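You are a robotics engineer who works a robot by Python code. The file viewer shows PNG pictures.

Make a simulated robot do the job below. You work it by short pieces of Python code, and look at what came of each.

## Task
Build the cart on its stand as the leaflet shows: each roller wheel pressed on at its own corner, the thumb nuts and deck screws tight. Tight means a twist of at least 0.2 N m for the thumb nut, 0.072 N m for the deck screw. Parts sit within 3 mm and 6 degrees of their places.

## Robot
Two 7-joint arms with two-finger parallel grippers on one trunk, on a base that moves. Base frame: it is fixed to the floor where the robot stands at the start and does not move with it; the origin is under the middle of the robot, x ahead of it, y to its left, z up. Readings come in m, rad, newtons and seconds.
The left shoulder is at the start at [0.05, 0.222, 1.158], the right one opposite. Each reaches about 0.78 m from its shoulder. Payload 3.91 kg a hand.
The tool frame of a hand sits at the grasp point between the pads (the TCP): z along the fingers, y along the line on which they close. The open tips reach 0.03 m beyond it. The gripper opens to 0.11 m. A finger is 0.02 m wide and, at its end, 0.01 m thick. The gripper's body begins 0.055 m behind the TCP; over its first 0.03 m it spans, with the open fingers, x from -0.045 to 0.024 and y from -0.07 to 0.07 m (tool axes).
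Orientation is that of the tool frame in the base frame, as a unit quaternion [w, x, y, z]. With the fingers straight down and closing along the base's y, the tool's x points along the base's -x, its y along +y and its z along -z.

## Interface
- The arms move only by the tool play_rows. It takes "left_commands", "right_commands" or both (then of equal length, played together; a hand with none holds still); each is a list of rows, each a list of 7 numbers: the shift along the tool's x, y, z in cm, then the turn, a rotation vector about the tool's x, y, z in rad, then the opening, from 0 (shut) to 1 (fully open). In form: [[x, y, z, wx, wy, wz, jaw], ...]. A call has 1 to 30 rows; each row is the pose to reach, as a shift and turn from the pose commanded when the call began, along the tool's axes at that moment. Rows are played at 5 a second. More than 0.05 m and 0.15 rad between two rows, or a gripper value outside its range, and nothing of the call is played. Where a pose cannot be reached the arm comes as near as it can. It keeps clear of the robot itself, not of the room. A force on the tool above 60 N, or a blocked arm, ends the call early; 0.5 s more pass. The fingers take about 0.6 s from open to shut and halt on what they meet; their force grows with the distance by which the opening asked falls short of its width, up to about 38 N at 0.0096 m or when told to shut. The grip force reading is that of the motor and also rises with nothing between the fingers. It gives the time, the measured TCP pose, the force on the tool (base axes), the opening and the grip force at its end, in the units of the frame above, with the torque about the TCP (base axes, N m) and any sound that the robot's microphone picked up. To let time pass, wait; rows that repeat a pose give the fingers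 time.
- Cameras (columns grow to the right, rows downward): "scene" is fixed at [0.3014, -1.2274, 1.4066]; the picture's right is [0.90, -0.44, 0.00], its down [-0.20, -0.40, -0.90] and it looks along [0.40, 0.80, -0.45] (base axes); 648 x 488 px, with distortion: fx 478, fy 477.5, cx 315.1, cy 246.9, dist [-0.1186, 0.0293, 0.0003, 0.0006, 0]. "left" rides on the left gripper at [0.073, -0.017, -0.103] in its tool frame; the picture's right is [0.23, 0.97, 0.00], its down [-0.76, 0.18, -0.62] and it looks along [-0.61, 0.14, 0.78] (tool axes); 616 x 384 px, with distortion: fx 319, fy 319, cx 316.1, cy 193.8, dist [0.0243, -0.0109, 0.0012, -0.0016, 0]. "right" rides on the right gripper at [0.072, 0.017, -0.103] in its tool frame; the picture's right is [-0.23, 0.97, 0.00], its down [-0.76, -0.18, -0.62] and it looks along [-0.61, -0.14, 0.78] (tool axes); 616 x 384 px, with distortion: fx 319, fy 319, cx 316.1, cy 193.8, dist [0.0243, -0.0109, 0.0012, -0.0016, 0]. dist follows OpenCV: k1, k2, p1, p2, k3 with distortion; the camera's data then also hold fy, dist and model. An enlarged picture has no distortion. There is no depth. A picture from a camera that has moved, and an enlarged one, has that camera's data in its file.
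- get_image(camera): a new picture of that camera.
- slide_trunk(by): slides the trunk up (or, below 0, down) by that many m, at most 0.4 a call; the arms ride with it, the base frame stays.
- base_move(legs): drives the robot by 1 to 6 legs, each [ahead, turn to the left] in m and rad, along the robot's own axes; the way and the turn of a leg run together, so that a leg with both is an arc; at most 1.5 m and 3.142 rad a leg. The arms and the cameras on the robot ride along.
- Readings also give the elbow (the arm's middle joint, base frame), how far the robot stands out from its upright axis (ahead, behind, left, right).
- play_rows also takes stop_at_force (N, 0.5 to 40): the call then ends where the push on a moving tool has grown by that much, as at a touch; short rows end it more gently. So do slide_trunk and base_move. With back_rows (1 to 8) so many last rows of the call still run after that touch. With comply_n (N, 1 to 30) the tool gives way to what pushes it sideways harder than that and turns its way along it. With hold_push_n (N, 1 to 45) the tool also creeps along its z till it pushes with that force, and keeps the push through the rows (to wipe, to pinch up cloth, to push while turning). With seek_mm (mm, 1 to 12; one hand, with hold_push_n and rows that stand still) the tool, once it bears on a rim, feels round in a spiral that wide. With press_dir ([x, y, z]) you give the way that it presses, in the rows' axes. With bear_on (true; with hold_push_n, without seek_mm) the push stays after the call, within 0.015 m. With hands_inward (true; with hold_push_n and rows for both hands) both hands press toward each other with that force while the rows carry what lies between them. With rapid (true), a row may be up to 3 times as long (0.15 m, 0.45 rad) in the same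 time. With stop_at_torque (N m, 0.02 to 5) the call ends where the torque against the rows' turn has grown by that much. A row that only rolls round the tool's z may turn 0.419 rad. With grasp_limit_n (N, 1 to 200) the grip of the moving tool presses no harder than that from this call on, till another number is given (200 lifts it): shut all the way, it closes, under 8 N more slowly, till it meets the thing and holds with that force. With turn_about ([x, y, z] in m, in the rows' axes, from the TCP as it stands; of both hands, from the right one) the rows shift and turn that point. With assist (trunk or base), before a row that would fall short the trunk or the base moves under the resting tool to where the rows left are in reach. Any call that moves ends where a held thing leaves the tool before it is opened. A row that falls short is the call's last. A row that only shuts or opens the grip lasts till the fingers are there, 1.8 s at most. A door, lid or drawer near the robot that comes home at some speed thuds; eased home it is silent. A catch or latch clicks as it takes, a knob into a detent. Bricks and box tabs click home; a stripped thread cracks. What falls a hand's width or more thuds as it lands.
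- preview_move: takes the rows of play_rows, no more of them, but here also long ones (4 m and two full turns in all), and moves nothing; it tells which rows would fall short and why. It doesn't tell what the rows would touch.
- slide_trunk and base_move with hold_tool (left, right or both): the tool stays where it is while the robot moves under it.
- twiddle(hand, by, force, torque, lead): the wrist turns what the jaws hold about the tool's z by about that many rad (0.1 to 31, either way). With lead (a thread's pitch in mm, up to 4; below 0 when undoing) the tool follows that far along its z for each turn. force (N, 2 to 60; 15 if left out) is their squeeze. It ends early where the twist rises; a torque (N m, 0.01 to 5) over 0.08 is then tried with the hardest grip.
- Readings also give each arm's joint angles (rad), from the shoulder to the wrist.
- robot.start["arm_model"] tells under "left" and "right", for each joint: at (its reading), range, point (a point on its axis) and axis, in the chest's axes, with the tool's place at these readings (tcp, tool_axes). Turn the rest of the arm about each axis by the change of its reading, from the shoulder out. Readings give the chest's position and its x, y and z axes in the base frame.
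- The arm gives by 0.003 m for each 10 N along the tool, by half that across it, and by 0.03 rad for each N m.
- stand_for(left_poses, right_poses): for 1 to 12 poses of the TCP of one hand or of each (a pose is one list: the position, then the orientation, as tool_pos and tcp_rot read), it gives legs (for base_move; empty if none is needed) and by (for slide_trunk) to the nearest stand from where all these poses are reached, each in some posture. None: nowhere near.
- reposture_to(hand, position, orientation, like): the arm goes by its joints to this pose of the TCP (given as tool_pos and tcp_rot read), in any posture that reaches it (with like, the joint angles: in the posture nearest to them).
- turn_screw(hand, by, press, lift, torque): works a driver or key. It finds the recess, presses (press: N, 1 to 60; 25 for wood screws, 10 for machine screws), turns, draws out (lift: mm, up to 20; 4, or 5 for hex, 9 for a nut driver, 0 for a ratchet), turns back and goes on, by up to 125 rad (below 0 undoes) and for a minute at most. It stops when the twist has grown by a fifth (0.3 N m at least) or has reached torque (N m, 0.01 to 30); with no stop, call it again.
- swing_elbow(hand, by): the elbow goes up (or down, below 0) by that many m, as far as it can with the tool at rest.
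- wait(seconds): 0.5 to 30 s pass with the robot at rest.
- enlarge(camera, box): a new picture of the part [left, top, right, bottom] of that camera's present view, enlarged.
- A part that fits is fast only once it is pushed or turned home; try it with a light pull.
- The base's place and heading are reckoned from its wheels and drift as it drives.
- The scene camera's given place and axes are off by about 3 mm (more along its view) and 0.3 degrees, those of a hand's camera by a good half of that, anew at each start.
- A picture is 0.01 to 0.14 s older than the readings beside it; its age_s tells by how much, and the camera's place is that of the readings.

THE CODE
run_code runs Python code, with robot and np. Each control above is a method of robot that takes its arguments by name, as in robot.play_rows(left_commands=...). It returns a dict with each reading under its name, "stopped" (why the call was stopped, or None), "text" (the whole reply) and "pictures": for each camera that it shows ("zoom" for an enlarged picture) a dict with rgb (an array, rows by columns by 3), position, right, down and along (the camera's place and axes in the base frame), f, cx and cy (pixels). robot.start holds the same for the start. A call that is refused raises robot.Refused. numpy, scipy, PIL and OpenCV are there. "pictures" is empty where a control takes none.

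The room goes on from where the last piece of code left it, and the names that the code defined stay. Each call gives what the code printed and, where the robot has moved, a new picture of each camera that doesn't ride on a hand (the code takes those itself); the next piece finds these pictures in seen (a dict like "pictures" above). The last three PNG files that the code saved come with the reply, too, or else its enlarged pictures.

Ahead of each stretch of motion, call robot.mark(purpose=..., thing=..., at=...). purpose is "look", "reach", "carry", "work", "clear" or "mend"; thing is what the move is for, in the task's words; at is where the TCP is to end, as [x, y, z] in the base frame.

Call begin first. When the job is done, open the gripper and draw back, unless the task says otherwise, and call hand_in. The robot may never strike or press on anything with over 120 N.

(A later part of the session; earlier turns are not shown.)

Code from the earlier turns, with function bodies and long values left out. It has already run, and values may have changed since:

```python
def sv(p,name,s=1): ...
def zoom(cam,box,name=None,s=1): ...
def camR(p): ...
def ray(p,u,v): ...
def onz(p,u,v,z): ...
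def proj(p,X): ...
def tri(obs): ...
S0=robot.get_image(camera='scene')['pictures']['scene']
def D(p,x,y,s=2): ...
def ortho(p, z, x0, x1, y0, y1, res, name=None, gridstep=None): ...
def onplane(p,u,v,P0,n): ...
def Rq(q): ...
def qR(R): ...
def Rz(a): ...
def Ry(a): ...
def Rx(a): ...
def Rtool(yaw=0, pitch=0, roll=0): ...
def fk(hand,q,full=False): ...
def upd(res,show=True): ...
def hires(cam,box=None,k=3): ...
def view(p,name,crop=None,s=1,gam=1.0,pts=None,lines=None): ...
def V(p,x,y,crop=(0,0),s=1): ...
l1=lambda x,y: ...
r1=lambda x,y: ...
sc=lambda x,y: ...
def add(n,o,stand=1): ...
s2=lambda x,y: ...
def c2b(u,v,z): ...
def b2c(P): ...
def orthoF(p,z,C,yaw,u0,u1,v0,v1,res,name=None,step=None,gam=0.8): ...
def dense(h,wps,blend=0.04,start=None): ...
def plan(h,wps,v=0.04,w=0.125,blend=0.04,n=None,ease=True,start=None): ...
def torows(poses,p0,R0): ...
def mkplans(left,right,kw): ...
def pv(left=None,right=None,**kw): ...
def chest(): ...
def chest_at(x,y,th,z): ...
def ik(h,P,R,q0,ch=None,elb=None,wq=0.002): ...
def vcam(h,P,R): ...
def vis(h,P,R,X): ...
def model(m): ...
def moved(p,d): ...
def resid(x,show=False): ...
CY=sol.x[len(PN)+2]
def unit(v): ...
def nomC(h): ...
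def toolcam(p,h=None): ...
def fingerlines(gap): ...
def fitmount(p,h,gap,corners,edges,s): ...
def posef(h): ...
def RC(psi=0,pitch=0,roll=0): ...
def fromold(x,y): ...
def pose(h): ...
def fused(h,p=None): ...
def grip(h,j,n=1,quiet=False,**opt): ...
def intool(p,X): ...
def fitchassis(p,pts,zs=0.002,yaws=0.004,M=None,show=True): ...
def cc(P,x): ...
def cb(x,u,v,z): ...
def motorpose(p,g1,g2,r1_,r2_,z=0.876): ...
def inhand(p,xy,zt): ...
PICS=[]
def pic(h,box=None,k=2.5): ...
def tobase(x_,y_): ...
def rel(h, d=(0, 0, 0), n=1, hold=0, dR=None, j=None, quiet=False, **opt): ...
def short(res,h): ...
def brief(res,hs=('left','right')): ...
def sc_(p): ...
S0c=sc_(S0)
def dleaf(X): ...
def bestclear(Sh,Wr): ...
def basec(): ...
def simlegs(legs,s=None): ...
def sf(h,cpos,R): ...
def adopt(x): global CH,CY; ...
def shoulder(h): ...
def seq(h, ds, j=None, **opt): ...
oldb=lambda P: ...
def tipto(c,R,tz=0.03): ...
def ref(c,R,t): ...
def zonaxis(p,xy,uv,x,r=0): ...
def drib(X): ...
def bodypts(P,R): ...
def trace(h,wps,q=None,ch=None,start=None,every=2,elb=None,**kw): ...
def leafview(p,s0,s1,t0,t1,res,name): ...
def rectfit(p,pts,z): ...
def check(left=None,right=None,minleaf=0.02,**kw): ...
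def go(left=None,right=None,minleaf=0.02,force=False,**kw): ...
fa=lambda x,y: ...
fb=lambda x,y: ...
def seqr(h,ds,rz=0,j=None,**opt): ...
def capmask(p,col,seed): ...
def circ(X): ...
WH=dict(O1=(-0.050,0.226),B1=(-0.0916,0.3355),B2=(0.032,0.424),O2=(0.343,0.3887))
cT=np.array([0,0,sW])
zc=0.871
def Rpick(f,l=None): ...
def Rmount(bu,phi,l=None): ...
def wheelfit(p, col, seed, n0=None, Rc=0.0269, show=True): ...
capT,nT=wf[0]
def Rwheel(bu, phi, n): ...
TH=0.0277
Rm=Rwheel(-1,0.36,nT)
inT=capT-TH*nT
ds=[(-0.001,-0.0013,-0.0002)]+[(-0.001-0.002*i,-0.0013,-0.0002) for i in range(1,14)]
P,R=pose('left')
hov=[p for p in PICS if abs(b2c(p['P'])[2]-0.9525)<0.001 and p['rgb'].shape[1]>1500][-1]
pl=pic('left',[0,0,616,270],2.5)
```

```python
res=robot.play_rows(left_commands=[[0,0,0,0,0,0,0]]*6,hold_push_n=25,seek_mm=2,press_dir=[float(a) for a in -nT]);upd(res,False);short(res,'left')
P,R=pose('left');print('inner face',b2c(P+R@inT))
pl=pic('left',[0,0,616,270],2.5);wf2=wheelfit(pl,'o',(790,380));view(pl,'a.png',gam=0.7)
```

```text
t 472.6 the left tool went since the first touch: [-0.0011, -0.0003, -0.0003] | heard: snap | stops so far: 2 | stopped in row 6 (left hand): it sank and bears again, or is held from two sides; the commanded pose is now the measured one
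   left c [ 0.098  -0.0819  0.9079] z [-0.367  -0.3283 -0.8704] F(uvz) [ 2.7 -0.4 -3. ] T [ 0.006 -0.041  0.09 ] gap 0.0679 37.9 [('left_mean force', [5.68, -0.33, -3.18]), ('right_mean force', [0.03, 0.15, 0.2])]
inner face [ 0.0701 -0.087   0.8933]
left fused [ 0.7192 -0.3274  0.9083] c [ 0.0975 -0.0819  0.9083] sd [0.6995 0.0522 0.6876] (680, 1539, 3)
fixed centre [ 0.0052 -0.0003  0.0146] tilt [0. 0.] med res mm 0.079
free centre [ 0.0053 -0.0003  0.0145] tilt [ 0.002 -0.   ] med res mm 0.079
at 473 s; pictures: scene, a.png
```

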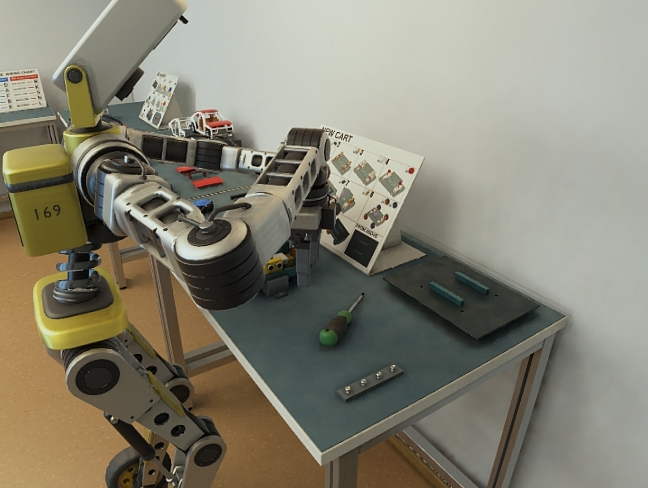

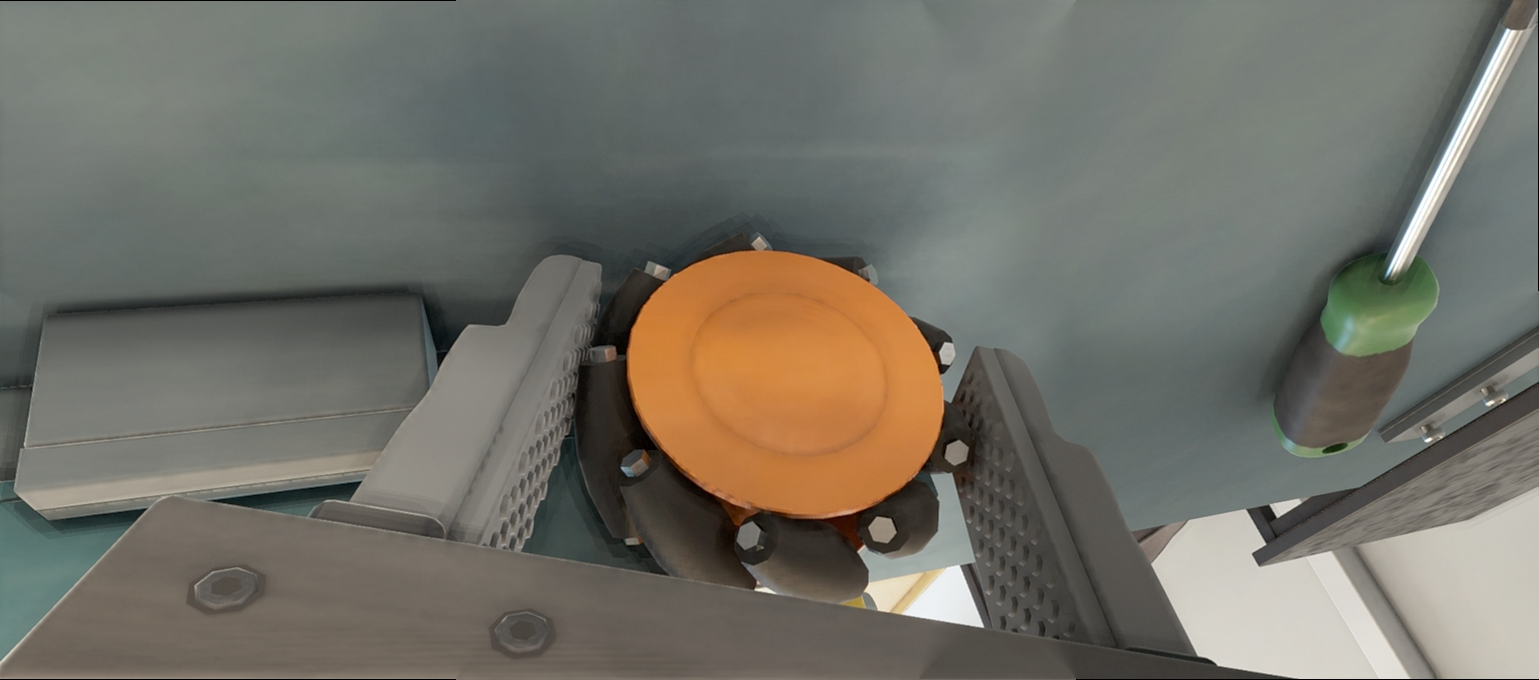

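```python
res=seq('left',[(0.001*i,0,0) for i in range(1,6)],stop_at_force=7)
P,R=pose('left');print('inner face',b2c(P+R@inT))
```

```text
t 473.8 stops so far: 2
   left c [ 0.0986 -0.0824  0.908 ] z [-0.3681 -0.3288 -0.8697] F(uvz) [-5.2  0.2 -1.9] T [-0.029  0.013  0.26 ] gap 0.0679 37.7 []
inner face [ 0.0707 -0.0875  0.8935]
at 474 s; pictures: scene
```

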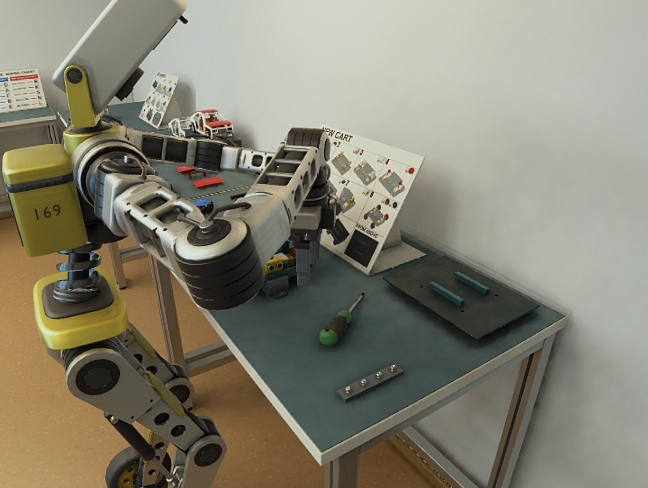

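```python
WH['B2']=(0.033,0.422)
P,R=pose('left');c0=b2c(P)
for f in (-0.55,-0.8):
    wps=[(c2b(c0[0]+0.012,c0[1]+0.03,c0[2]+0.08),R,0.75),(c2b(0.06,0.12,1.02),RC(np.pi-0.1,-0.1),0.8),(c2b(0.04,0.33,0.99),Rpick(f,0.8),0.85),(ref((*WH['B2'],zc+0.04),Rpick(f),cT),Rpick(f),0.85),(ref((*WH['B2'],zc),Rpick(f),cT),Rpick(f),0.85)]
    q=trace('left',wps,blend=0.03,every=3)
    print(check(left=wps,blend=0.03))
```

```text
0 [ 0.102 -0.075  0.928] q [ 1.31 -0.03 -1.36  1.   -1.4   1.52  0.94] err 0.000 elb [0.   0.22 1.09] leaf: fore 0.157 body 0.107 cam 0.066 rib 0.095 lowz 0.949 maxu 0.211
3 [0.095 0.001 0.998] q [ 1.45  0.23 -1.34  1.41 -1.42  1.61  1.13] err 0.000 elb [0.01 0.3  1.13] leaf: fore 0.227 body 0.158 cam 0.127 rib 0.135 lowz 1.032 maxu 0.179
6 [0.064 0.109 1.017] q [ 1.55  0.56 -1.4   1.94 -1.59  1.68  1.28] err 0.000 elb [-0.02  0.39  1.16] leaf: fore 0.317 body 0.215 cam 0.206 rib 0.178 lowz 1.067 maxu 0.091
9 [0.052 0.207 1.008] q [ 1.47  1.05 -1.37  2.32 -1.84  1.44  1.01] err 0.000 elb [-0.12  0.5   1.15] leaf: fore 0.361 body 0.230 cam 0.250 rib 0.217 lowz 1.039 maxu 0.068
12 [0.043 0.3   0.994] q [ 1.3   1.63 -1.41  2.42 -1.9   0.83  0.44] err 0.000 elb [-0.28  0.55  1.16] leaf: fore 0.399 body 0.262 cam 0.296 rib 0.276 lowz 1.006 maxu 0.053
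15 [0.027 0.394 0.943] q [ 1.59  1.94 -2.06  2.17 -0.89  0.26 -1.08] err 0.000 elb [-0.37  0.54  1.15] leaf: fore 0.443 body 0.305 cam 0.361 rib 0.364 lowz 0.931 maxu 0.024
18 [0.02  0.43  0.877] q [ 1.91  1.94 -2.56  1.89  0.04  0.41 -2.18] err 0.000 elb [-0.37  0.54  1.11] leaf: fore 0.451 body 0.310 cam 0.372 rib 0.412 lowz 0.856 maxu 0.012
left end c [0.0204 0.4298 0.877 ] box [ 0.02  -0.075  0.877] [0.107 0.43  1.017] leaf min 0.066 (row 0) lowest 0.856 19 rows
True
0 [ 0.102 -0.075  0.928] q [ 1.31 -0.03 -1.36  1.01 -1.4   1.52  0.94] err 0.000 elb [0.   0.22 1.09] leaf: fore 0.157 body 0.107 cam 0.066 rib 0.095 lowz 0.949 maxu 0.212
3 [0.094 0.003 0.998] q [ 1.45  0.23 -1.34  1.42 -1.42  1.61  1.13] err 0.000 elb [0.01 0.3  1.13] leaf: fore 0.228 body 0.158 cam 0.128 rib 0.136 lowz 1.032 maxu 0.178
6 [0.063 0.111 1.017] q [ 1.55  0.57 -1.4   1.95 -1.59  1.68  1.28] err 0.000 elb [-0.02  0.4   1.16] leaf: fore 0.319 body 0.216 cam 0.207 rib 0.179 lowz 1.067 maxu 0.089
9 [0.053 0.197 1.009] q [ 1.47  1.02 -1.36  2.28 -1.78  1.44  0.93] err 0.000 elb [-0.11  0.5   1.15] leaf: fore 0.355 body 0.224 cam 0.244 rib 0.207 lowz 1.042 maxu 0.075
12 [0.045 0.276 0.998] q [ 1.31  1.52 -1.35  2.36 -1.72  0.94  0.28] err 0.000 elb [-0.25  0.55  1.16] leaf: fore 0.382 body 0.242 cam 0.278 rib 0.255 lowz 1.014 maxu 0.067
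15 [0.034 0.364 0.966] q [ 1.29  1.82 -1.65  2.15 -0.9   0.5  -1.02] err 0.000 elb [-0.33  0.55  1.18] leaf: fore 0.427 body 0.286 cam 0.334 rib 0.335 lowz 0.962 maxu 0.051
18 [0.023 0.433 0.891] q [ 1.75  1.79 -2.41  1.75 -0.02  0.7  -2.12] err 0.000 elb [-0.33  0.55  1.14] leaf: fore 0.458 body 0.321 cam 0.376 rib 0.418 lowz 0.870 maxu 0.031
19 [0.023 0.433 0.877] q [ 1.8   1.76 -2.51  1.71  0.06  0.71 -2.21] err 0.000 elb [-0.32  0.55  1.14] leaf: fore 0.455 body 0.318 cam 0.371 rib 0.421 lowz 0.856 maxu 0.031
left end c [0.0227 0.4326 0.877 ] box [ 0.023 -0.075  0.877] [0.107 0.433 1.017] leaf min 0.066 (row 0) lowest 0.856 20 rows
True
at 474 s; pictures: scene
```

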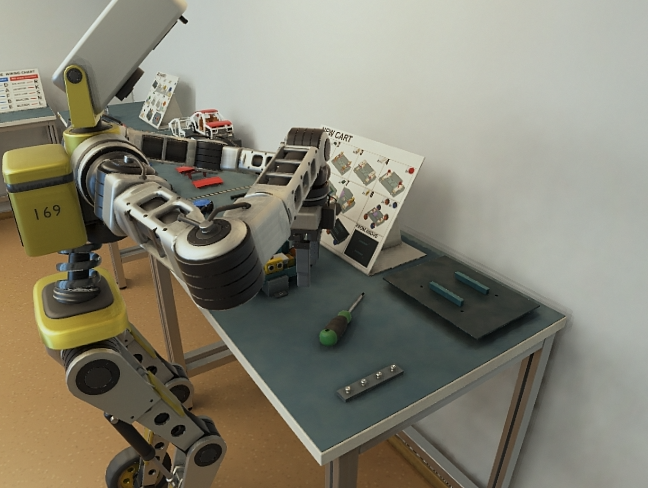

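```python
for f in (-1.3,):
    wps=[(c2b(c0[0]+0.012,c0[1]+0.03,c0[2]+0.08),R,0.75),(c2b(0.06,0.12,1.02),RC(np.pi-0.45,0.0),0.8),(c2b(0.045,0.35,0.99),Rpick(f+0.1,0.65),0.85),(ref((*WH['B2'],zc+0.04),Rpick(f),cT),Rpick(f),0.85),(ref((*WH['B2'],zc),Rpick(f),cT),Rpick(f),0.85)]
    q=trace('left',wps,blend=0.03,every=2)
    print(check(left=wps,blend=0.03))
    Rp=Rpick(f);Pp=wps[-1][0];print('wrist',b2c(Pp+Rp@[0,0,-0.19]))
view(S0,'a.png',crop=(60,90,300,260),s=4,pts=[Pp+Rp@[0,0,-0.19],c2b(*b2c(Pp+Rp@[0,0,-0.19])[:2],0.85),c2b(-0.28,0.55,0.85),c2b(-0.28,0.55,1.1)])
```

```text
0 [ 0.102 -0.075  0.928] q [ 1.31 -0.03 -1.36  1.   -1.4   1.52  0.94] err 0.000 elb [0.   0.22 1.09] leaf: fore 0.157 body 0.107 cam 0.066 rib 0.095 lowz 0.949 maxu 0.211
2 [ 0.105 -0.036  0.99 ] q [ 1.41  0.09 -1.32  1.16 -1.36  1.63  0.99] err 0.000 elb [0.01 0.26 1.12] leaf: fore 0.192 body 0.136 cam 0.099 rib 0.105 lowz 1.015 maxu 0.210
4 [0.087 0.03  1.003] q [ 1.46  0.29 -1.35  1.5  -1.42  1.68  0.99] err 0.000 elb [0.01 0.32 1.14] leaf: fore 0.241 body 0.163 cam 0.140 rib 0.150 lowz 1.041 maxu 0.167
6 [0.068 0.094 1.015] q [ 1.52  0.48 -1.37  1.79 -1.5   1.73  0.94] err 0.000 elb [-0.01  0.37  1.15] leaf: fore 0.291 body 0.192 cam 0.185 rib 0.158 lowz 1.066 maxu 0.120
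8 [0.057 0.158 1.015] q [ 1.49  0.75 -1.33  2.04 -1.58  1.66  0.72] err 0.000 elb [-0.05  0.44  1.15] leaf: fore 0.321 body 0.203 cam 0.215 rib 0.167 lowz 1.063 maxu 0.102
10 [0.054 0.215 1.008] q [ 1.4   1.05 -1.27  2.16 -1.59  1.48  0.36] err 0.000 elb [-0.12  0.5   1.14] leaf: fore 0.330 body 0.203 cam 0.232 rib 0.186 lowz 1.046 maxu 0.098
12 [0.05  0.271 1.   ] q [ 1.29  1.34 -1.22  2.18 -1.48  1.25 -0.11] err 0.000 elb [-0.2   0.54  1.14] leaf: fore 0.347 body 0.213 cam 0.250 rib 0.219 lowz 1.029 maxu 0.094
14 [0.046 0.327 0.993] q [ 1.19  1.55 -1.23  2.07 -1.21  1.08 -0.69] err 0.000 elb [-0.25  0.55  1.16] leaf: fore 0.376 body 0.236 cam 0.278 rib 0.259 lowz 1.012 maxu 0.090
16 [0.04  0.374 0.969] q [ 1.1   1.65 -1.33  1.88 -0.81  0.99 -1.31] err 0.000 elb [-0.28  0.55  1.17] leaf: fore 0.408 body 0.263 cam 0.312 rib 0.308 lowz 0.975 maxu 0.082
18 [0.033 0.412 0.937] q [ 1.03  1.62 -1.49  1.62 -0.39  1.09 -1.83] err 0.000 elb [-0.27  0.55  1.16] leaf: fore 0.436 body 0.289 cam 0.346 rib 0.357 lowz 0.926 maxu 0.073
20 [0.029 0.436 0.89 ] q [ 0.94  1.48 -1.6   1.34 -0.14  1.26 -2.16] err 0.000 elb [-0.24  0.55  1.13] leaf: fore 0.446 body 0.300 cam 0.361 rib 0.393 lowz 0.869 maxu 0.068
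21 [0.029 0.436 0.877] q [ 0.92  1.45 -1.61  1.31 -0.12  1.26 -2.19] err 0.000 elb [-0.24  0.55  1.13] leaf: fore 0.442 body 0.297 cam 0.356 rib 0.395 lowz 0.856 maxu 0.068
left end c [0.029  0.4363 0.877 ] box [ 0.029 -0.075  0.877] [0.107 0.436 1.018] leaf min 0.066 (row 0) lowest 0.856 22 rows
True
wrist [-0.0181  0.606   0.9482]
at 474 s; pictures: scene, a.png
```

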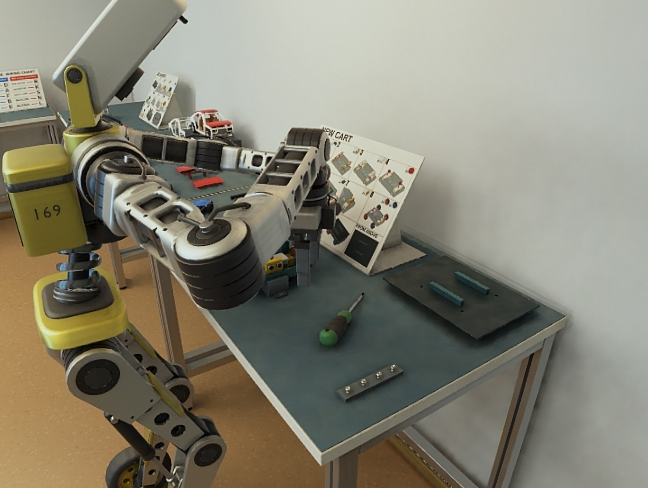

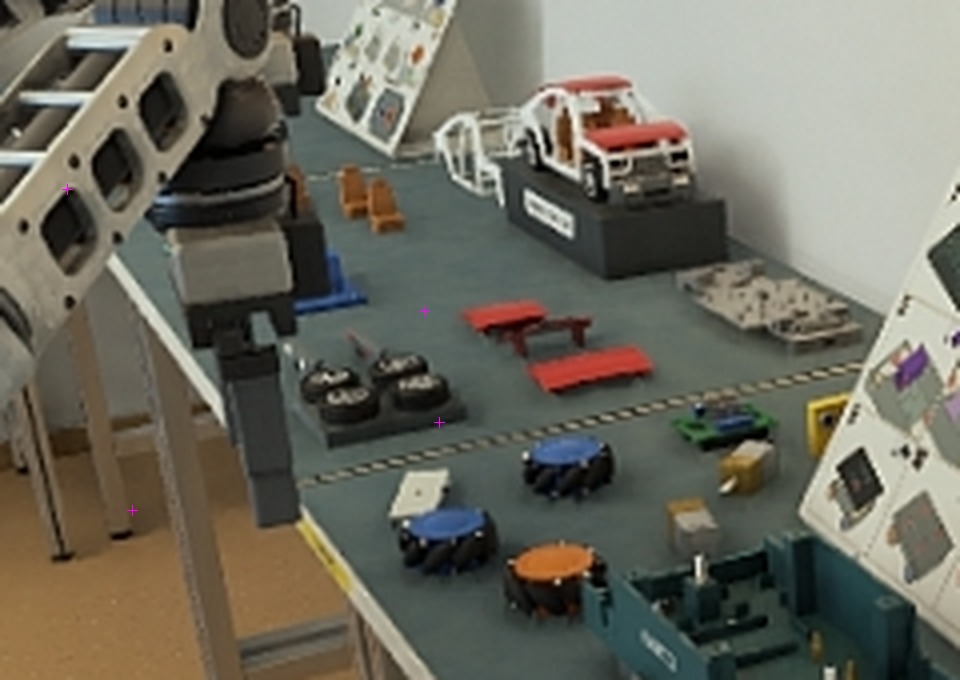

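```python
WH['B1']=(-0.090,0.334)
print('tray',[b2c(onz(S0c,60+x_/4,90+y_/4,0.85)).round(3) for x_,y_ in [(330,447),(466,420),(285,385)]])
for f in (-1.5,):
    wps=[(c2b(c0[0]+0.012,c0[1]+0.03,c0[2]+0.08),R,0.75),(c2b(0.04,0.10,1.02),RC(np.pi-0.5,0.0),0.8),(c2b(-0.04,0.27,0.99),Rpick(f+0.1,0.65),0.85),(ref((*WH['B1'],zc+0.04),Rpick(f),cT),Rpick(f),0.85),(ref((*WH['B1'],zc),Rpick(f),cT),Rpick(f),0.85)]
    q=trace('left',wps,blend=0.03,every=2)
    print(check(left=wps,blend=0.03))
    Rp=Rpick(f);Pp=wps[-1][0];print('wrist',b2c(Pp+Rp@[0,0,-0.19]))
```

```text
tray [array([-0.106,  0.614,  0.85 ]), array([0.012, 0.612, 0.85 ]), array([-0.099,  0.8  ,  0.85 ])]
0 [ 0.102 -0.075  0.928] q [ 1.31 -0.03 -1.36  1.   -1.4   1.52  0.94] err 0.000 elb [0.   0.22 1.09] leaf: fore 0.157 body 0.107 cam 0.066 rib 0.095 lowz 0.949 maxu 0.211
2 [ 0.103 -0.036  0.99 ] q [ 1.41  0.09 -1.32  1.18 -1.36  1.62  0.99] err 0.000 elb [0.01 0.26 1.12] leaf: fore 0.194 body 0.138 cam 0.101 rib 0.108 lowz 1.015 maxu 0.207
4 [0.077 0.019 1.003] q [ 1.46  0.27 -1.35  1.51 -1.42  1.67  1.  ] err 0.000 elb [0.01 0.31 1.13] leaf: fore 0.248 body 0.169 cam 0.148 rib 0.162 lowz 1.041 maxu 0.159
6 [0.052 0.074 1.015] q [ 1.52  0.43 -1.37  1.81 -1.49  1.72  0.98] err 0.000 elb [-0.    0.36  1.15] leaf: fore 0.303 body 0.203 cam 0.197 rib 0.177 lowz 1.064 maxu 0.106
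8 [0.029 0.123 1.016] q [ 1.5   0.65 -1.34  2.09 -1.56  1.68  0.83] err 0.000 elb [-0.03  0.42  1.15] leaf: fore 0.343 body 0.226 cam 0.238 rib 0.192 lowz 1.065 maxu 0.076
10 [0.012 0.16  1.009] q [ 1.42  0.9  -1.28  2.27 -1.59  1.53  0.56] err 0.000 elb [-0.08  0.47  1.14] leaf: fore 0.361 body 0.236 cam 0.266 rib 0.208 lowz 1.049 maxu 0.060
12 [-0.006  0.198  1.003] q [ 1.32  1.18 -1.22  2.39 -1.55  1.34  0.2 ] err 0.000 elb [-0.15  0.52  1.14] leaf: fore 0.374 body 0.247 cam 0.293 rib 0.231 lowz 1.034 maxu 0.043
14 [-0.024  0.235  0.996] q [ 1.21  1.47 -1.2   2.42 -1.39  1.12 -0.3 ] err 0.000 elb [-0.23  0.55  1.15] leaf: fore 0.388 body 0.260 cam 0.318 rib 0.258 lowz 1.019 maxu 0.026
16 [-0.043  0.274  0.984] q [ 1.11  1.72 -1.28  2.36 -1.09  0.94 -0.94] err 0.000 elb [-0.3   0.55  1.18] leaf: fore 0.406 body 0.277 cam 0.341 rib 0.292 lowz 0.997 maxu 0.006
18 [-0.066  0.31   0.953] q [ 1.08  1.83 -1.53  2.2  -0.68  0.9  -1.62] err 0.000 elb [-0.33  0.55  1.19] leaf: fore 0.423 body 0.290 cam 0.360 rib 0.338 lowz 0.951 maxu -0.017
20 [-0.088  0.344  0.918] q [ 1.08  1.79 -1.79  1.96 -0.34  1.08 -2.14] err 0.000 elb [-0.32  0.55  1.18] leaf: fore 0.441 body 0.308 cam 0.382 rib 0.389 lowz 0.899 maxu -0.039
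22 [-0.091  0.349  0.877] q [ 1.05  1.68 -1.9   1.83 -0.26  1.08 -2.32] err 0.000 elb [-0.29  0.55  1.16] leaf: fore 0.434 body 0.302 cam 0.369 rib 0.404 lowz 0.856 maxu -0.042
left end c [-0.091   0.3488  0.877 ] box [-0.091 -0.075  0.877] [0.107 0.349 1.017] leaf min 0.066 (row 0) lowest 0.856 23 rows
True
wrist [-0.1035  0.5245  0.9482]
at 474 s; pictures: scene
```

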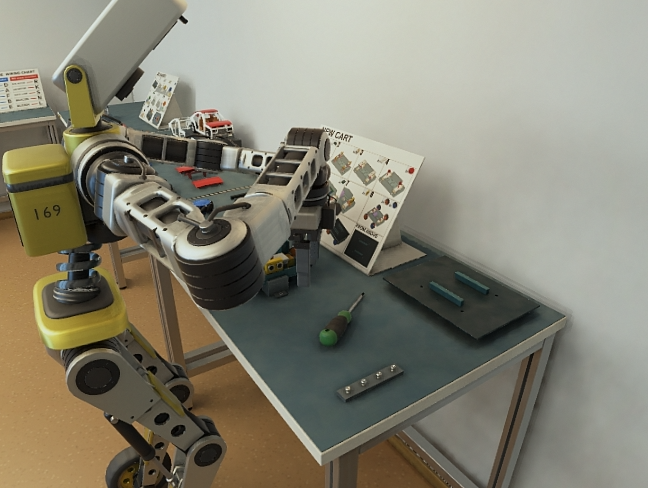

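```python
robot.mark(purpose='clear',thing='orange roller wheel',at=list(wps[0][0]))
grip('left',0.74)
P,R=pose('left');c0=b2c(P);print(c0)
robot.mark(purpose='reach',thing='blue roller wheel',at=list(wps[-1][0]))
wps[0]=(c2b(c0[0]+0.012,c0[1]+0.03,c0[2]+0.08),R,0.75)
go(left=wps[:-1],blend=0.03,w=0.12)
pl=pic('left',[100,0,520,250],3.4);view(pl,'a.png',gam=0.8)
```

```text
t 474.8 stops so far: 2
   left c [ 0.0989 -0.0823  0.9081] z [-0.367  -0.3297 -0.8698] F(uvz) [0.2 0.8 0.7] T [0.002 0.02  0.   ] gap 0.0822 0.1 [('left_mean force', [-0.04, 0.12, -0.39]), ('right_mean force', [0.1, -0.09, -0.18])]
      q [1.278, -0.056, -1.382, 0.974, -1.419, 1.484, 0.925] elb [0.0013 0.2142 1.0783]
[ 0.0989 -0.0823  0.9081]
left end c [-0.091   0.3488  0.917 ] box [-0.091 -0.075  0.917] [0.107 0.349 1.017] leaf min 0.066 (row 0) lowest 0.896 23 rows
t 479.8 stops so far: 2
   left c [-0.0861  0.3487  0.9176] z [ 0.0672 -0.9255 -0.3726] F(uvz) [ 0.4  1.1 -0.5] T [-0.019  0.012 -0.02 ] gap 0.0923 0.0 []
      q [1.054, 1.766, -1.778, 1.915, -0.3, 1.115, -2.203] elb [-0.3156  0.5487  1.1779]
left fused [0.49   0.0812 0.9181] c [-0.087   0.3488  0.9181] sd [1.2986 0.0862 0.7348] (854, 1430, 3)
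at 480 s; pictures: scene, a.png
```

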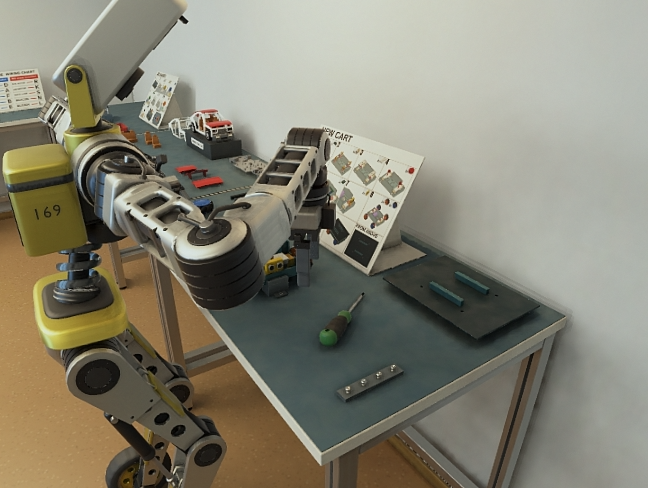

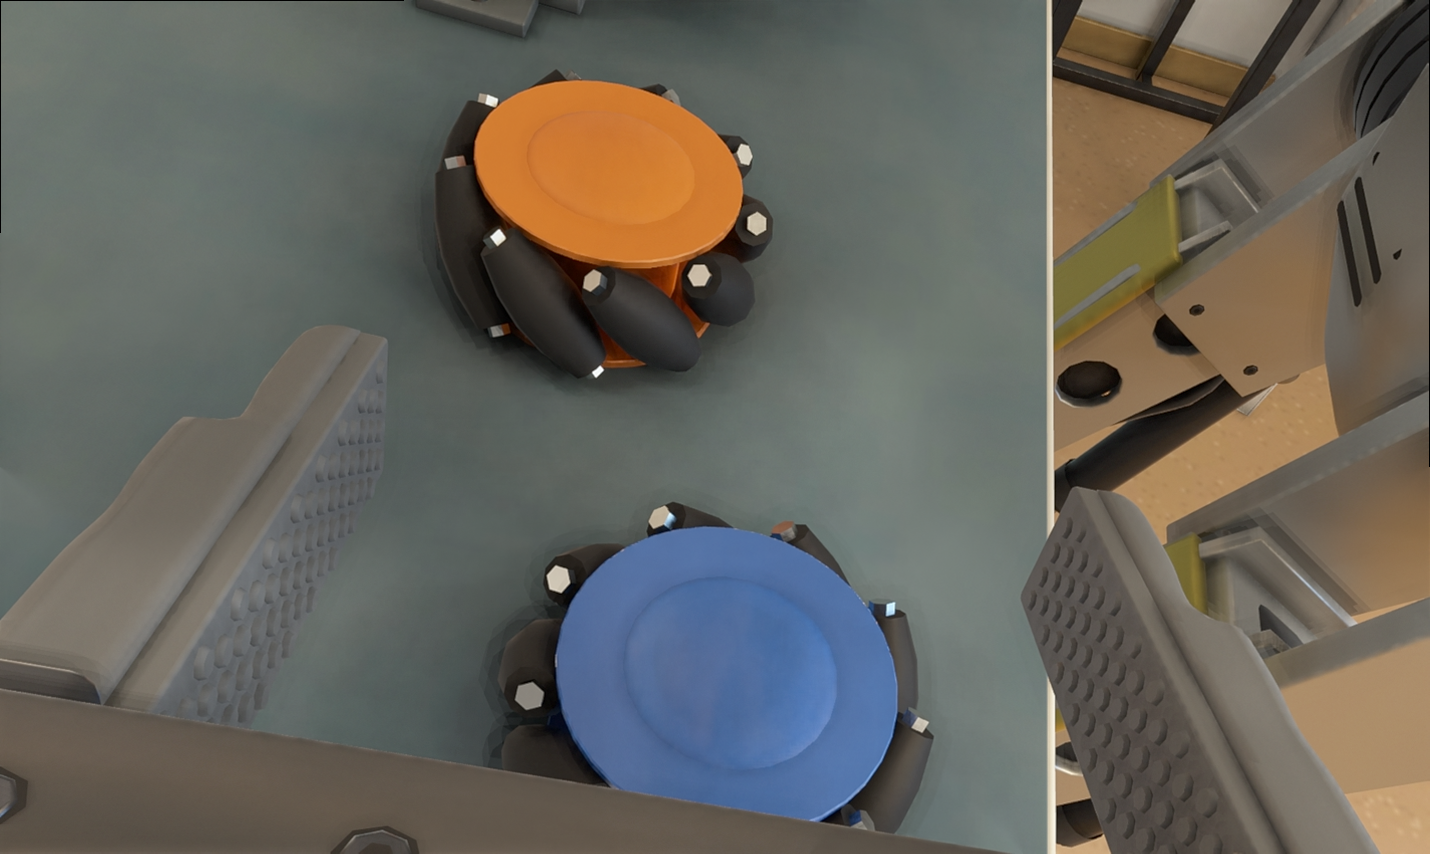

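```python
c=capmask(pl,'b',(725,670));r=circ(np.array([b2c(onz(pl,*xy,0.8777))[:2] for xy in c[::5]]));print(r)
c2=capmask(pl,'o',(610,170));r2=circ(np.array([b2c(onz(pl,*xy,0.8777))[:2] for xy in c2[::5]]));print(r2)
WH['B1']=tuple(r[0][:2]);WH['O1']=tuple(r2[0][:2])
assert abs(r[0][2]-0.027)<0.001 and np.linalg.norm(r[0][:2]-[-0.09,0.334])<0.008
res=go(left=[(ref((*WH['B1'],zc+0.015),Rpick(f),cT),Rpick(f),0.82),(ref((*WH['B1'],zc),Rpick(f),cT),Rpick(f),0.78)],v=0.012,w=0.04,blend=0.002)
grip('left',0.0)
pl=pic('left',[180,50,480,250],4.5);view(pl,'a.png',gam=0.8)
wf=wheelfit(pl,'b',(640,470))
print(b2c(pl['P']+pl['R']@wf[0][0]),Rz(-CY)@pl['R']@wf[1][1])
```

```text
(array([-0.0927,  0.3336,  0.0269]), np.float64(8.32939037211343e-05))
(array([-0.0507,  0.2258,  0.0271]), np.float64(0.0001081297402322351))
left end c [-0.0937  0.3484  0.877 ] box [-0.094  0.348  0.877] [-0.089  0.349  0.912] leaf min 0.304 (row 4) lowest 0.856 5 rows
t 481.7 stops so far: 2
   left c [-0.093   0.3489  0.8759] z [ 0.0595 -0.9253 -0.3745] F(uvz) [0.9 0.1 0.3] T [0.012 0.019 0.01 ] gap 0.0855 0.1 []
      q [1.002, 1.677, -1.859, 1.833, -0.251, 1.079, -2.334] elb [-0.2922  0.552   1.1626]
t 482.6 stops so far: 2
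   left c [-0.0933  0.3489  0.8757] z [ 0.0592 -0.9253 -0.3745] F(uvz) [-0.3 -1.  -0.9] T [0.013 0.029 0.01 ] gap 0.07 38.5 [('left_mean force', [0.02, 0.03, -0.15]), ('right_mean force', [0.13, 0.28, 0.07])]
      q [1.002, 1.677, -1.861, 1.833, -0.251, 1.079, -2.334] elb [-0.2922  0.552   1.1626]
left fused [0.4835 0.0806 0.8764] c [-0.0936  0.3488  0.8764] sd [0.4512 0.1425 0.8865] (905, 1353, 3)
fixed centre [ 0.0069 -0.0003  0.0133] tilt [0. 0.] med res mm 0.057
free centre [ 0.0068 -0.0003  0.0133] tilt [-0.002 -0.006] med res mm 0.039
[-0.0923  0.334   0.8778] [-0.003  0.002  1.   ]
at 483 s; pictures: scene, a.png
```

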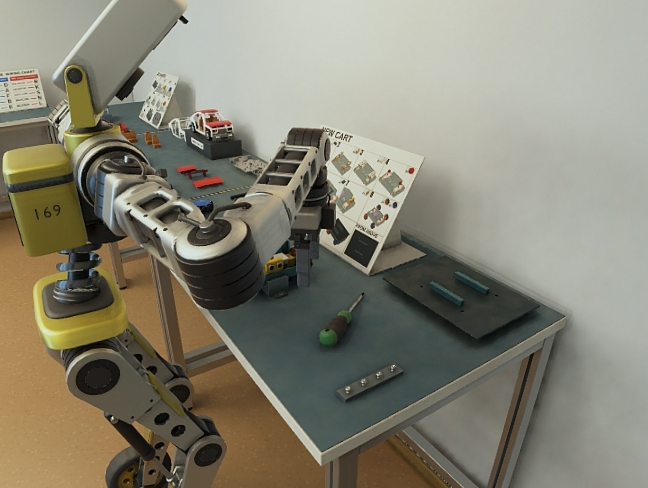

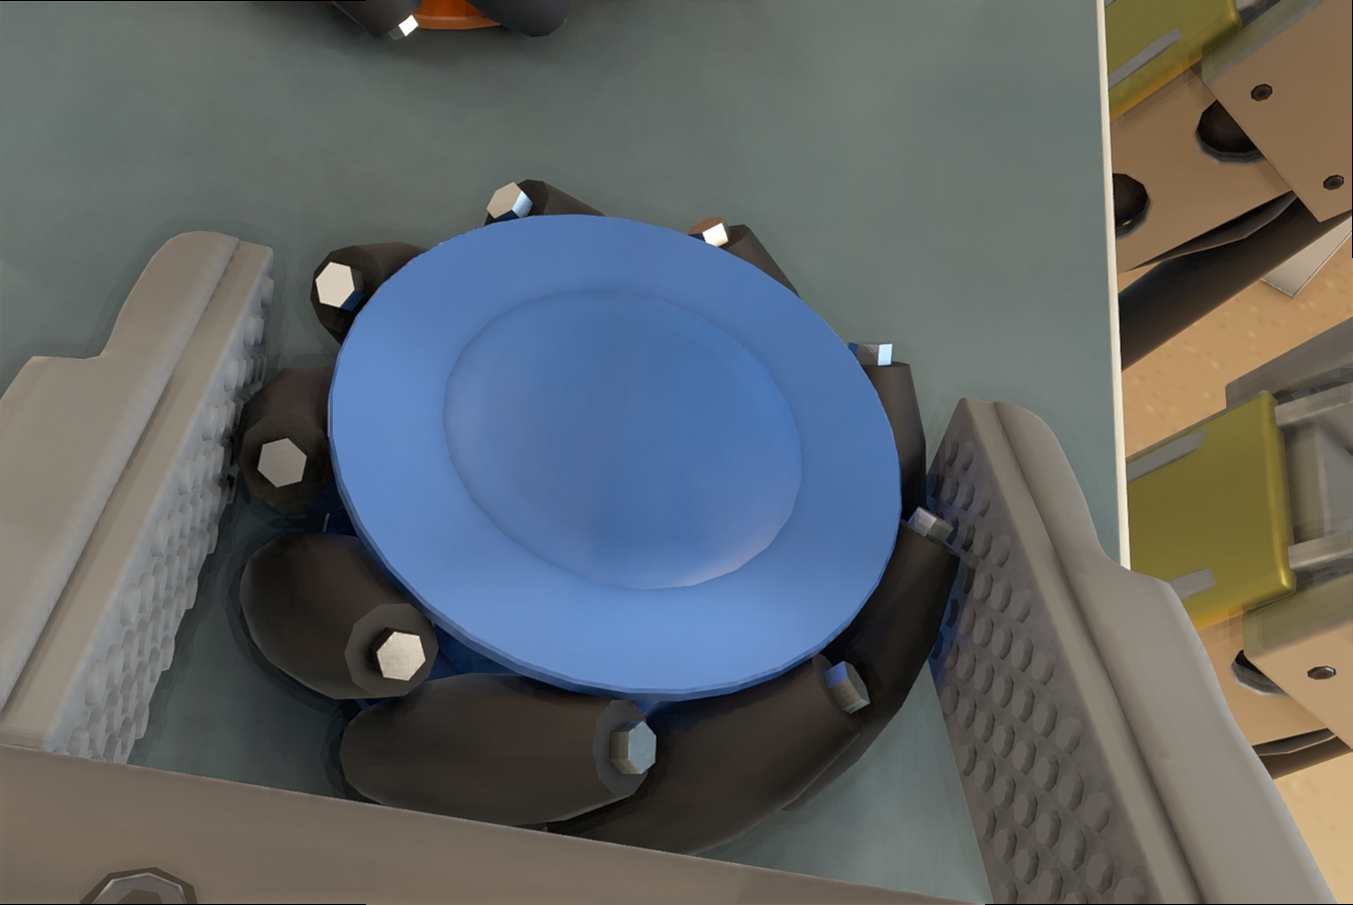

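```python
capT,nT=wf[0];inT=capT-TH*nT
Rm=Rwheel(-1,0.0,nT)
P,R=pose('left')
w2=[(P+[0,0,0.05],R,0),(c2b(-0.03,0.27,0.99),Rpick(f+0.1,0.65),0),(c2b(0.06,0.16,1.02),RC(np.pi-0.45,0.05),0),(ref((0.092,0.088,0.99),Rm,inT),Rm,0),(ref((0.0935,0.088,0.942),Rm,inT),Rm,0)]
q=trace('left',w2,blend=0.03,every=2)
print(check(left=w2,blend=0.03))
w3=w2+[(ref((0.093,0.088,0.8945),Rm,inT),Rm,0)];print(check(left=w3));Pm=w3[-1][0];print(dleaf(b2c(Pm+Rm@[0.082,-0.019,-0.115])))
```

```text
0 [-0.094  0.349  0.897] q [ 1.02  1.73 -1.82  1.89 -0.28  1.1  -2.26] err 0.000 elb [-0.31  0.55  1.17] leaf: fore 0.440 body 0.309 cam 0.379 rib 0.401 lowz 0.876 maxu -0.044
2 [-0.073  0.323  0.947] q [ 1.06  1.84 -1.58  2.12 -0.53  0.96 -1.82] err 0.000 elb [-0.33  0.55  1.19] leaf: fore 0.431 body 0.297 cam 0.370 rib 0.354 lowz 0.938 maxu -0.024
4 [-0.045  0.288  0.975] q [ 1.03  1.76 -1.29  2.29 -0.92  0.9  -1.21] err 0.000 elb [-0.31  0.55  1.19] leaf: fore 0.408 body 0.278 cam 0.344 rib 0.303 lowz 0.983 maxu 0.004
6 [-0.02   0.258  0.993] q [ 1.06  1.56 -1.11  2.35 -1.27  1.06 -0.57] err 0.000 elb [-0.26  0.55  1.16] leaf: fore 0.388 body 0.259 cam 0.318 rib 0.263 lowz 1.012 maxu 0.029
8 [-0.001  0.235  1.   ] q [ 1.14  1.34 -1.07  2.35 -1.46  1.28 -0.1 ] err 0.000 elb [-0.2   0.54  1.13] leaf: fore 0.371 body 0.242 cam 0.291 rib 0.237 lowz 1.027 maxu 0.049
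10 [0.017 0.212 1.006] q [ 1.24  1.1  -1.1   2.28 -1.56  1.51  0.27] err 0.000 elb [-0.14  0.51  1.12] leaf: fore 0.353 body 0.228 cam 0.264 rib 0.212 lowz 1.042 maxu 0.067
12 [0.036 0.189 1.012] q [ 1.34  0.89 -1.16  2.15 -1.58  1.7   0.55] err 0.000 elb [-0.08  0.47  1.12] leaf: fore 0.335 body 0.216 cam 0.234 rib 0.190 lowz 1.057 maxu 0.085
14 [0.055 0.166 1.017] q [ 1.41  0.69 -1.22  1.97 -1.56  1.83  0.77] err 0.000 elb [-0.04  0.43  1.13] leaf: fore 0.309 body 0.202 cam 0.203 rib 0.167 lowz 1.070 maxu 0.104
16 [0.078 0.137 1.015] q [ 1.44  0.52 -1.27  1.72 -1.51  1.91  0.92] err 0.000 elb [-0.02  0.38  1.13] leaf: fore 0.267 body 0.181 cam 0.162 rib 0.141 lowz 1.065 maxu 0.147
18 [0.103 0.106 1.009] q [ 1.45  0.36 -1.29  1.43 -1.46  1.94  1.01] err 0.000 elb [0.   0.34 1.13] leaf: fore 0.216 body 0.155 cam 0.118 rib 0.113 lowz 1.054 maxu 0.199
20 [0.119 0.088 0.97 ] q [ 1.4   0.26 -1.33  1.22 -1.47  1.91  1.02] err 0.000 elb [0.01 0.31 1.12] leaf: fore 0.167 body 0.122 cam 0.076 rib 0.088 lowz 1.012 maxu 0.231
21 [0.12  0.088 0.957] q [ 1.38  0.25 -1.34  1.21 -1.49  1.89  1.01] err 0.000 elb [0.01 0.31 1.11] leaf: fore 0.159 body 0.115 cam 0.069 rib 0.087 lowz 0.999 maxu 0.231
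left end c [0.1198 0.0877 0.9569] box [-0.094  0.088  0.897] [0.12  0.349 1.017] leaf min 0.069 (row 21) lowest 0.876 22 rows
True
left end c [0.1193 0.0877 0.9094] box [-0.094  0.088  0.898] [0.12  0.349 1.016] leaf min 0.045 (row 22) lowest 0.876 23 rows
True
[0.0431]
at 483 s; pictures: scene
```

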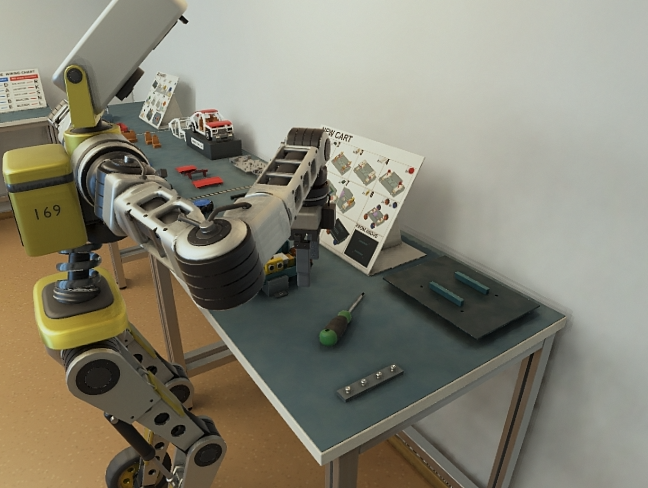

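```python
Rm=Rwheel(-1,0.22,nT)
w2=[(P+[0,0,0.05],R,0),(c2b(-0.03,0.27,0.99),Rpick(f+0.1,0.65),0),(c2b(0.06,0.16,1.02),RC(np.pi-0.45,0.0),0),(ref((0.092,0.088,0.99),Rm,inT),Rm,0),(ref((0.094,0.088,0.942),Rm,inT),Rm,0)]
robot.mark(purpose='carry',thing='blue roller wheel',at=list(ref((0.093,0.088,0.8945),Rm,inT)))
go(left=w2,blend=0.03,v=0.037,w=0.12)
hov=pic('left',[0,0,616,270],2.5);view(hov,'b.png',gam=0.7);wf2=wheelfit(hov,'b',(790,380))
print('inner face',b2c(hov['P']+hov['R']@inT))
```

```text
left end c [0.1203 0.0909 0.9566] box [-0.094  0.091  0.896] [0.12  0.349 1.017] leaf min 0.065 (row 22) lowest 0.874 23 rows
t 487.7 stops so far: 2
   left c [0.1227 0.0922 0.954 ] z [-0.3762 -0.2029 -0.9041] F(uvz) [ 0.4 -0.1 -0.8] T [0.011 0.009 0.03 ] gap 0.07 38.1 []
      q [1.389, 0.375, -1.386, 1.276, -1.33, 1.705, 0.897] elb [-0.0031  0.3424  1.1125]
left fused [ 0.7252 -0.152   0.9544] c [0.1221 0.0919 0.9544] sd [0.8751 0.4646 0.6887] (680, 1539, 3)
fixed centre [ 0.0066 -0.0003  0.0138] tilt [0. 0.] med res mm 0.072
free centre [ 0.0066 -0.0003  0.0138] tilt [-0.001 -0.003] med res mm 0.074
inner face [0.0958 0.0889 0.9398]
at 488 s; pictures: scene, b.png
```

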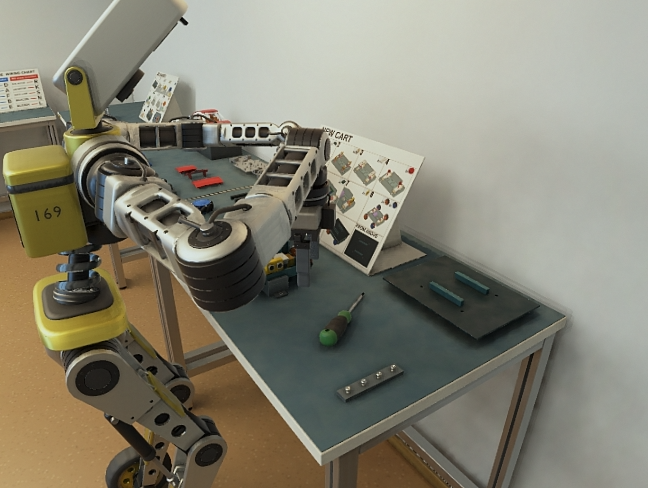

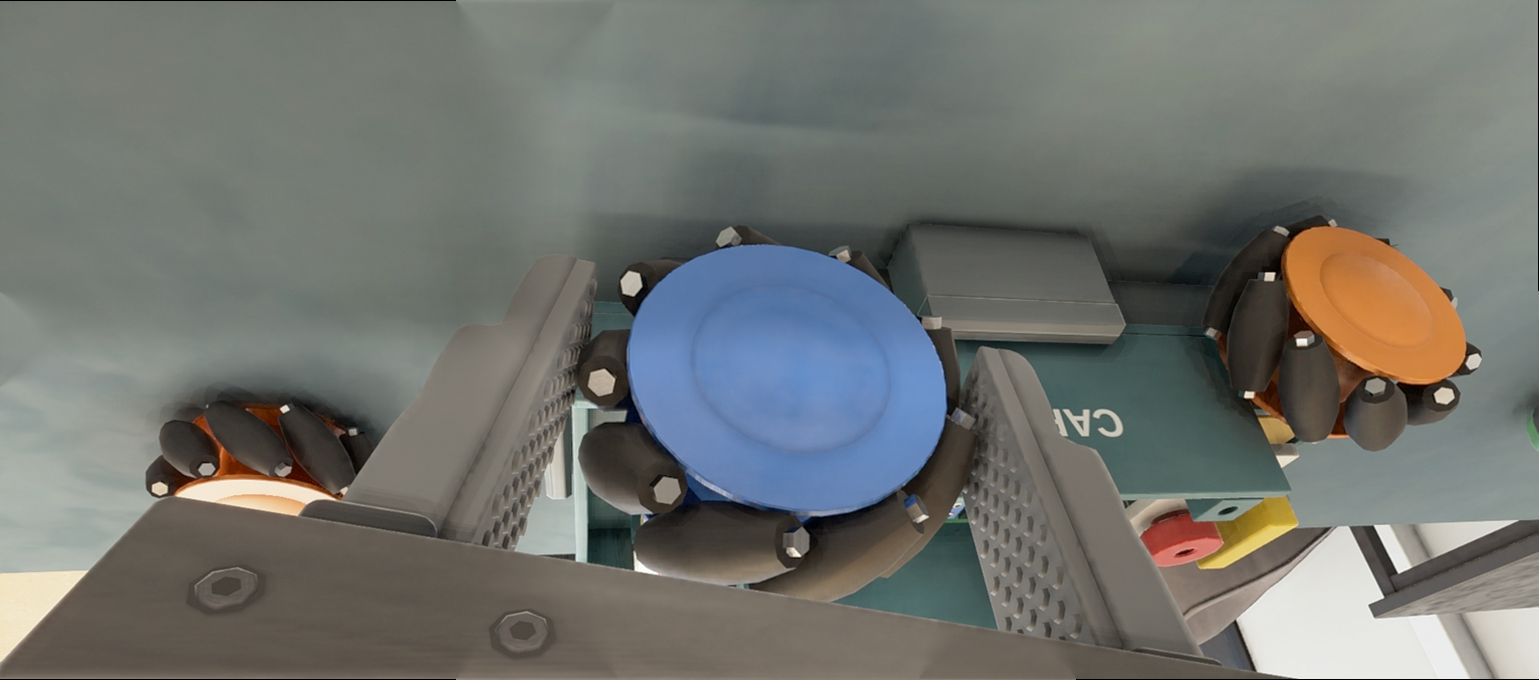

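```python
x=fitchassis(hov,{'postFR':(1228,510),(0.0729,0.030,0.8505):(914,223),(0.0729,-0.030,0.8505):(1090,233),(0,-0.088,0.9265):(1185,552)})
def capon(p,col,seed,u,x):
    c=capmask(p,col,seed)[::3];X=np.array([cc(onplane(p,*xy,cb(x,u,0,0),Rz(CY+x[3])@np.array([1,0,0.])),x)[1:] for xy in c]);return circ(X)
for u in (0.096,0.098,0.100): print(u,capon(hov,'o',(1370,300),u,x))
capT=wf2[0][0];inT=capT-TH*nT
go(left=[(ref((0.0935,0.0875,0.8942),Rm,inT),Rm,0)],v=0.012)
pl=pic('left',[0,0,616,270],2.5);view(pl,'a.png',gam=0.7)
print('inner face',b2c(pl['P']+pl['R']@inT),'normal',Rz(-CY)@pl['R']@nT)
```

```text
chassis offset (u,v,z) mm [-1.0988 -0.5369 -1.9449] yaw -0.0038 res [ 0.6 -0.6 -2.1 -0.8  1.3  2.5  0.3 -1.  -1.  -0.9]
0.096 (array([-0.0928,  0.8922,  0.0279]), np.float64(0.00027427129803072117))
0.098 (array([-0.0896,  0.8941,  0.0275]), np.float64(0.0002707111965212228))
0.1 (array([-0.0863,  0.8961,  0.0271]), np.float64(0.00026713027747531093))
left end c [0.1203 0.0905 0.9092] box [0.12  0.091 0.909] [0.122 0.092 0.949] leaf min 0.041 (row 5) lowest 0.882 6 rows
t 489.2 stops so far: 2
   left c [0.1221 0.0914 0.9103] z [-0.3749 -0.2038 -0.9044] F(uvz) [ 1.1 -0.6 -0.6] T [ 0.01  -0.001  0.   ] gap 0.07 38.0 []
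      q [1.319, 0.367, -1.419, 1.251, -1.379, 1.635, 0.853] elb [-0.0053  0.339   1.0924]
left fused [ 0.7243 -0.1527  0.9103] c [0.1211 0.0914 0.9103] sd [1.3511 0.3979 0.1434] (680, 1539, 3)
inner face [0.0943 0.0882 0.8953] normal [ 1.      0.0038 -0.0013]
at 489 s; pictures: scene, a.png
```

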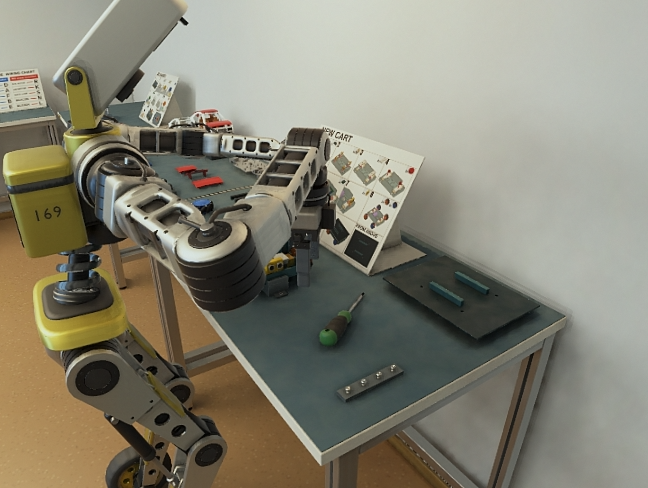

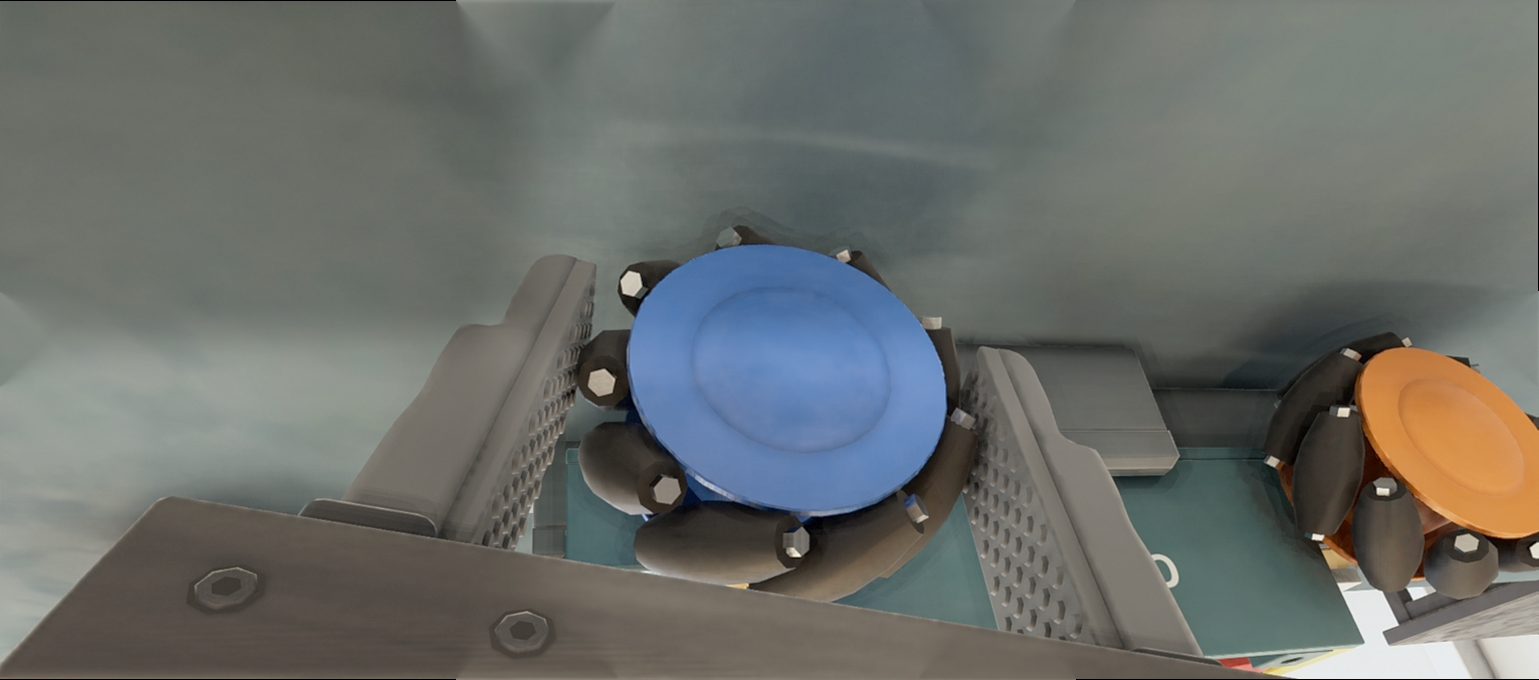

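```python
UX=Rz(CY)@np.array([1,0,0.])
print('lug',b2c(onplane(pl,1134,347,c2b(0.0729,0,0),UX)),'corner',b2c(onplane(pl,566,449,c2b(0.065,0,0),UX)),'low wall top',b2c(onplane(pl,566,559,c2b(0.065,0,0),UX)))
print('postFR',b2c(onplane(pl,1293,661,c2b(0.0538,0,0),UX)),'wall top',b2c(onplane(pl,1364,644,c2b(0.065,0,0),UX)))
print(capon(pl,'o',(1440,430),0.098,np.zeros(4)))
```

```text
lug [ 0.0729 -0.0284  0.8491] corner [0.065  0.1258 0.8773] low wall top [0.065  0.1259 0.9042]
postFR [ 0.0538 -0.057   0.9355] wall top [ 0.065  -0.0689  0.9352]
(array([-0.0885,  0.894 ,  0.0274]), np.float64(0.00015593007176090135))
at 489 s; pictures: none, as the robot has not moved
```

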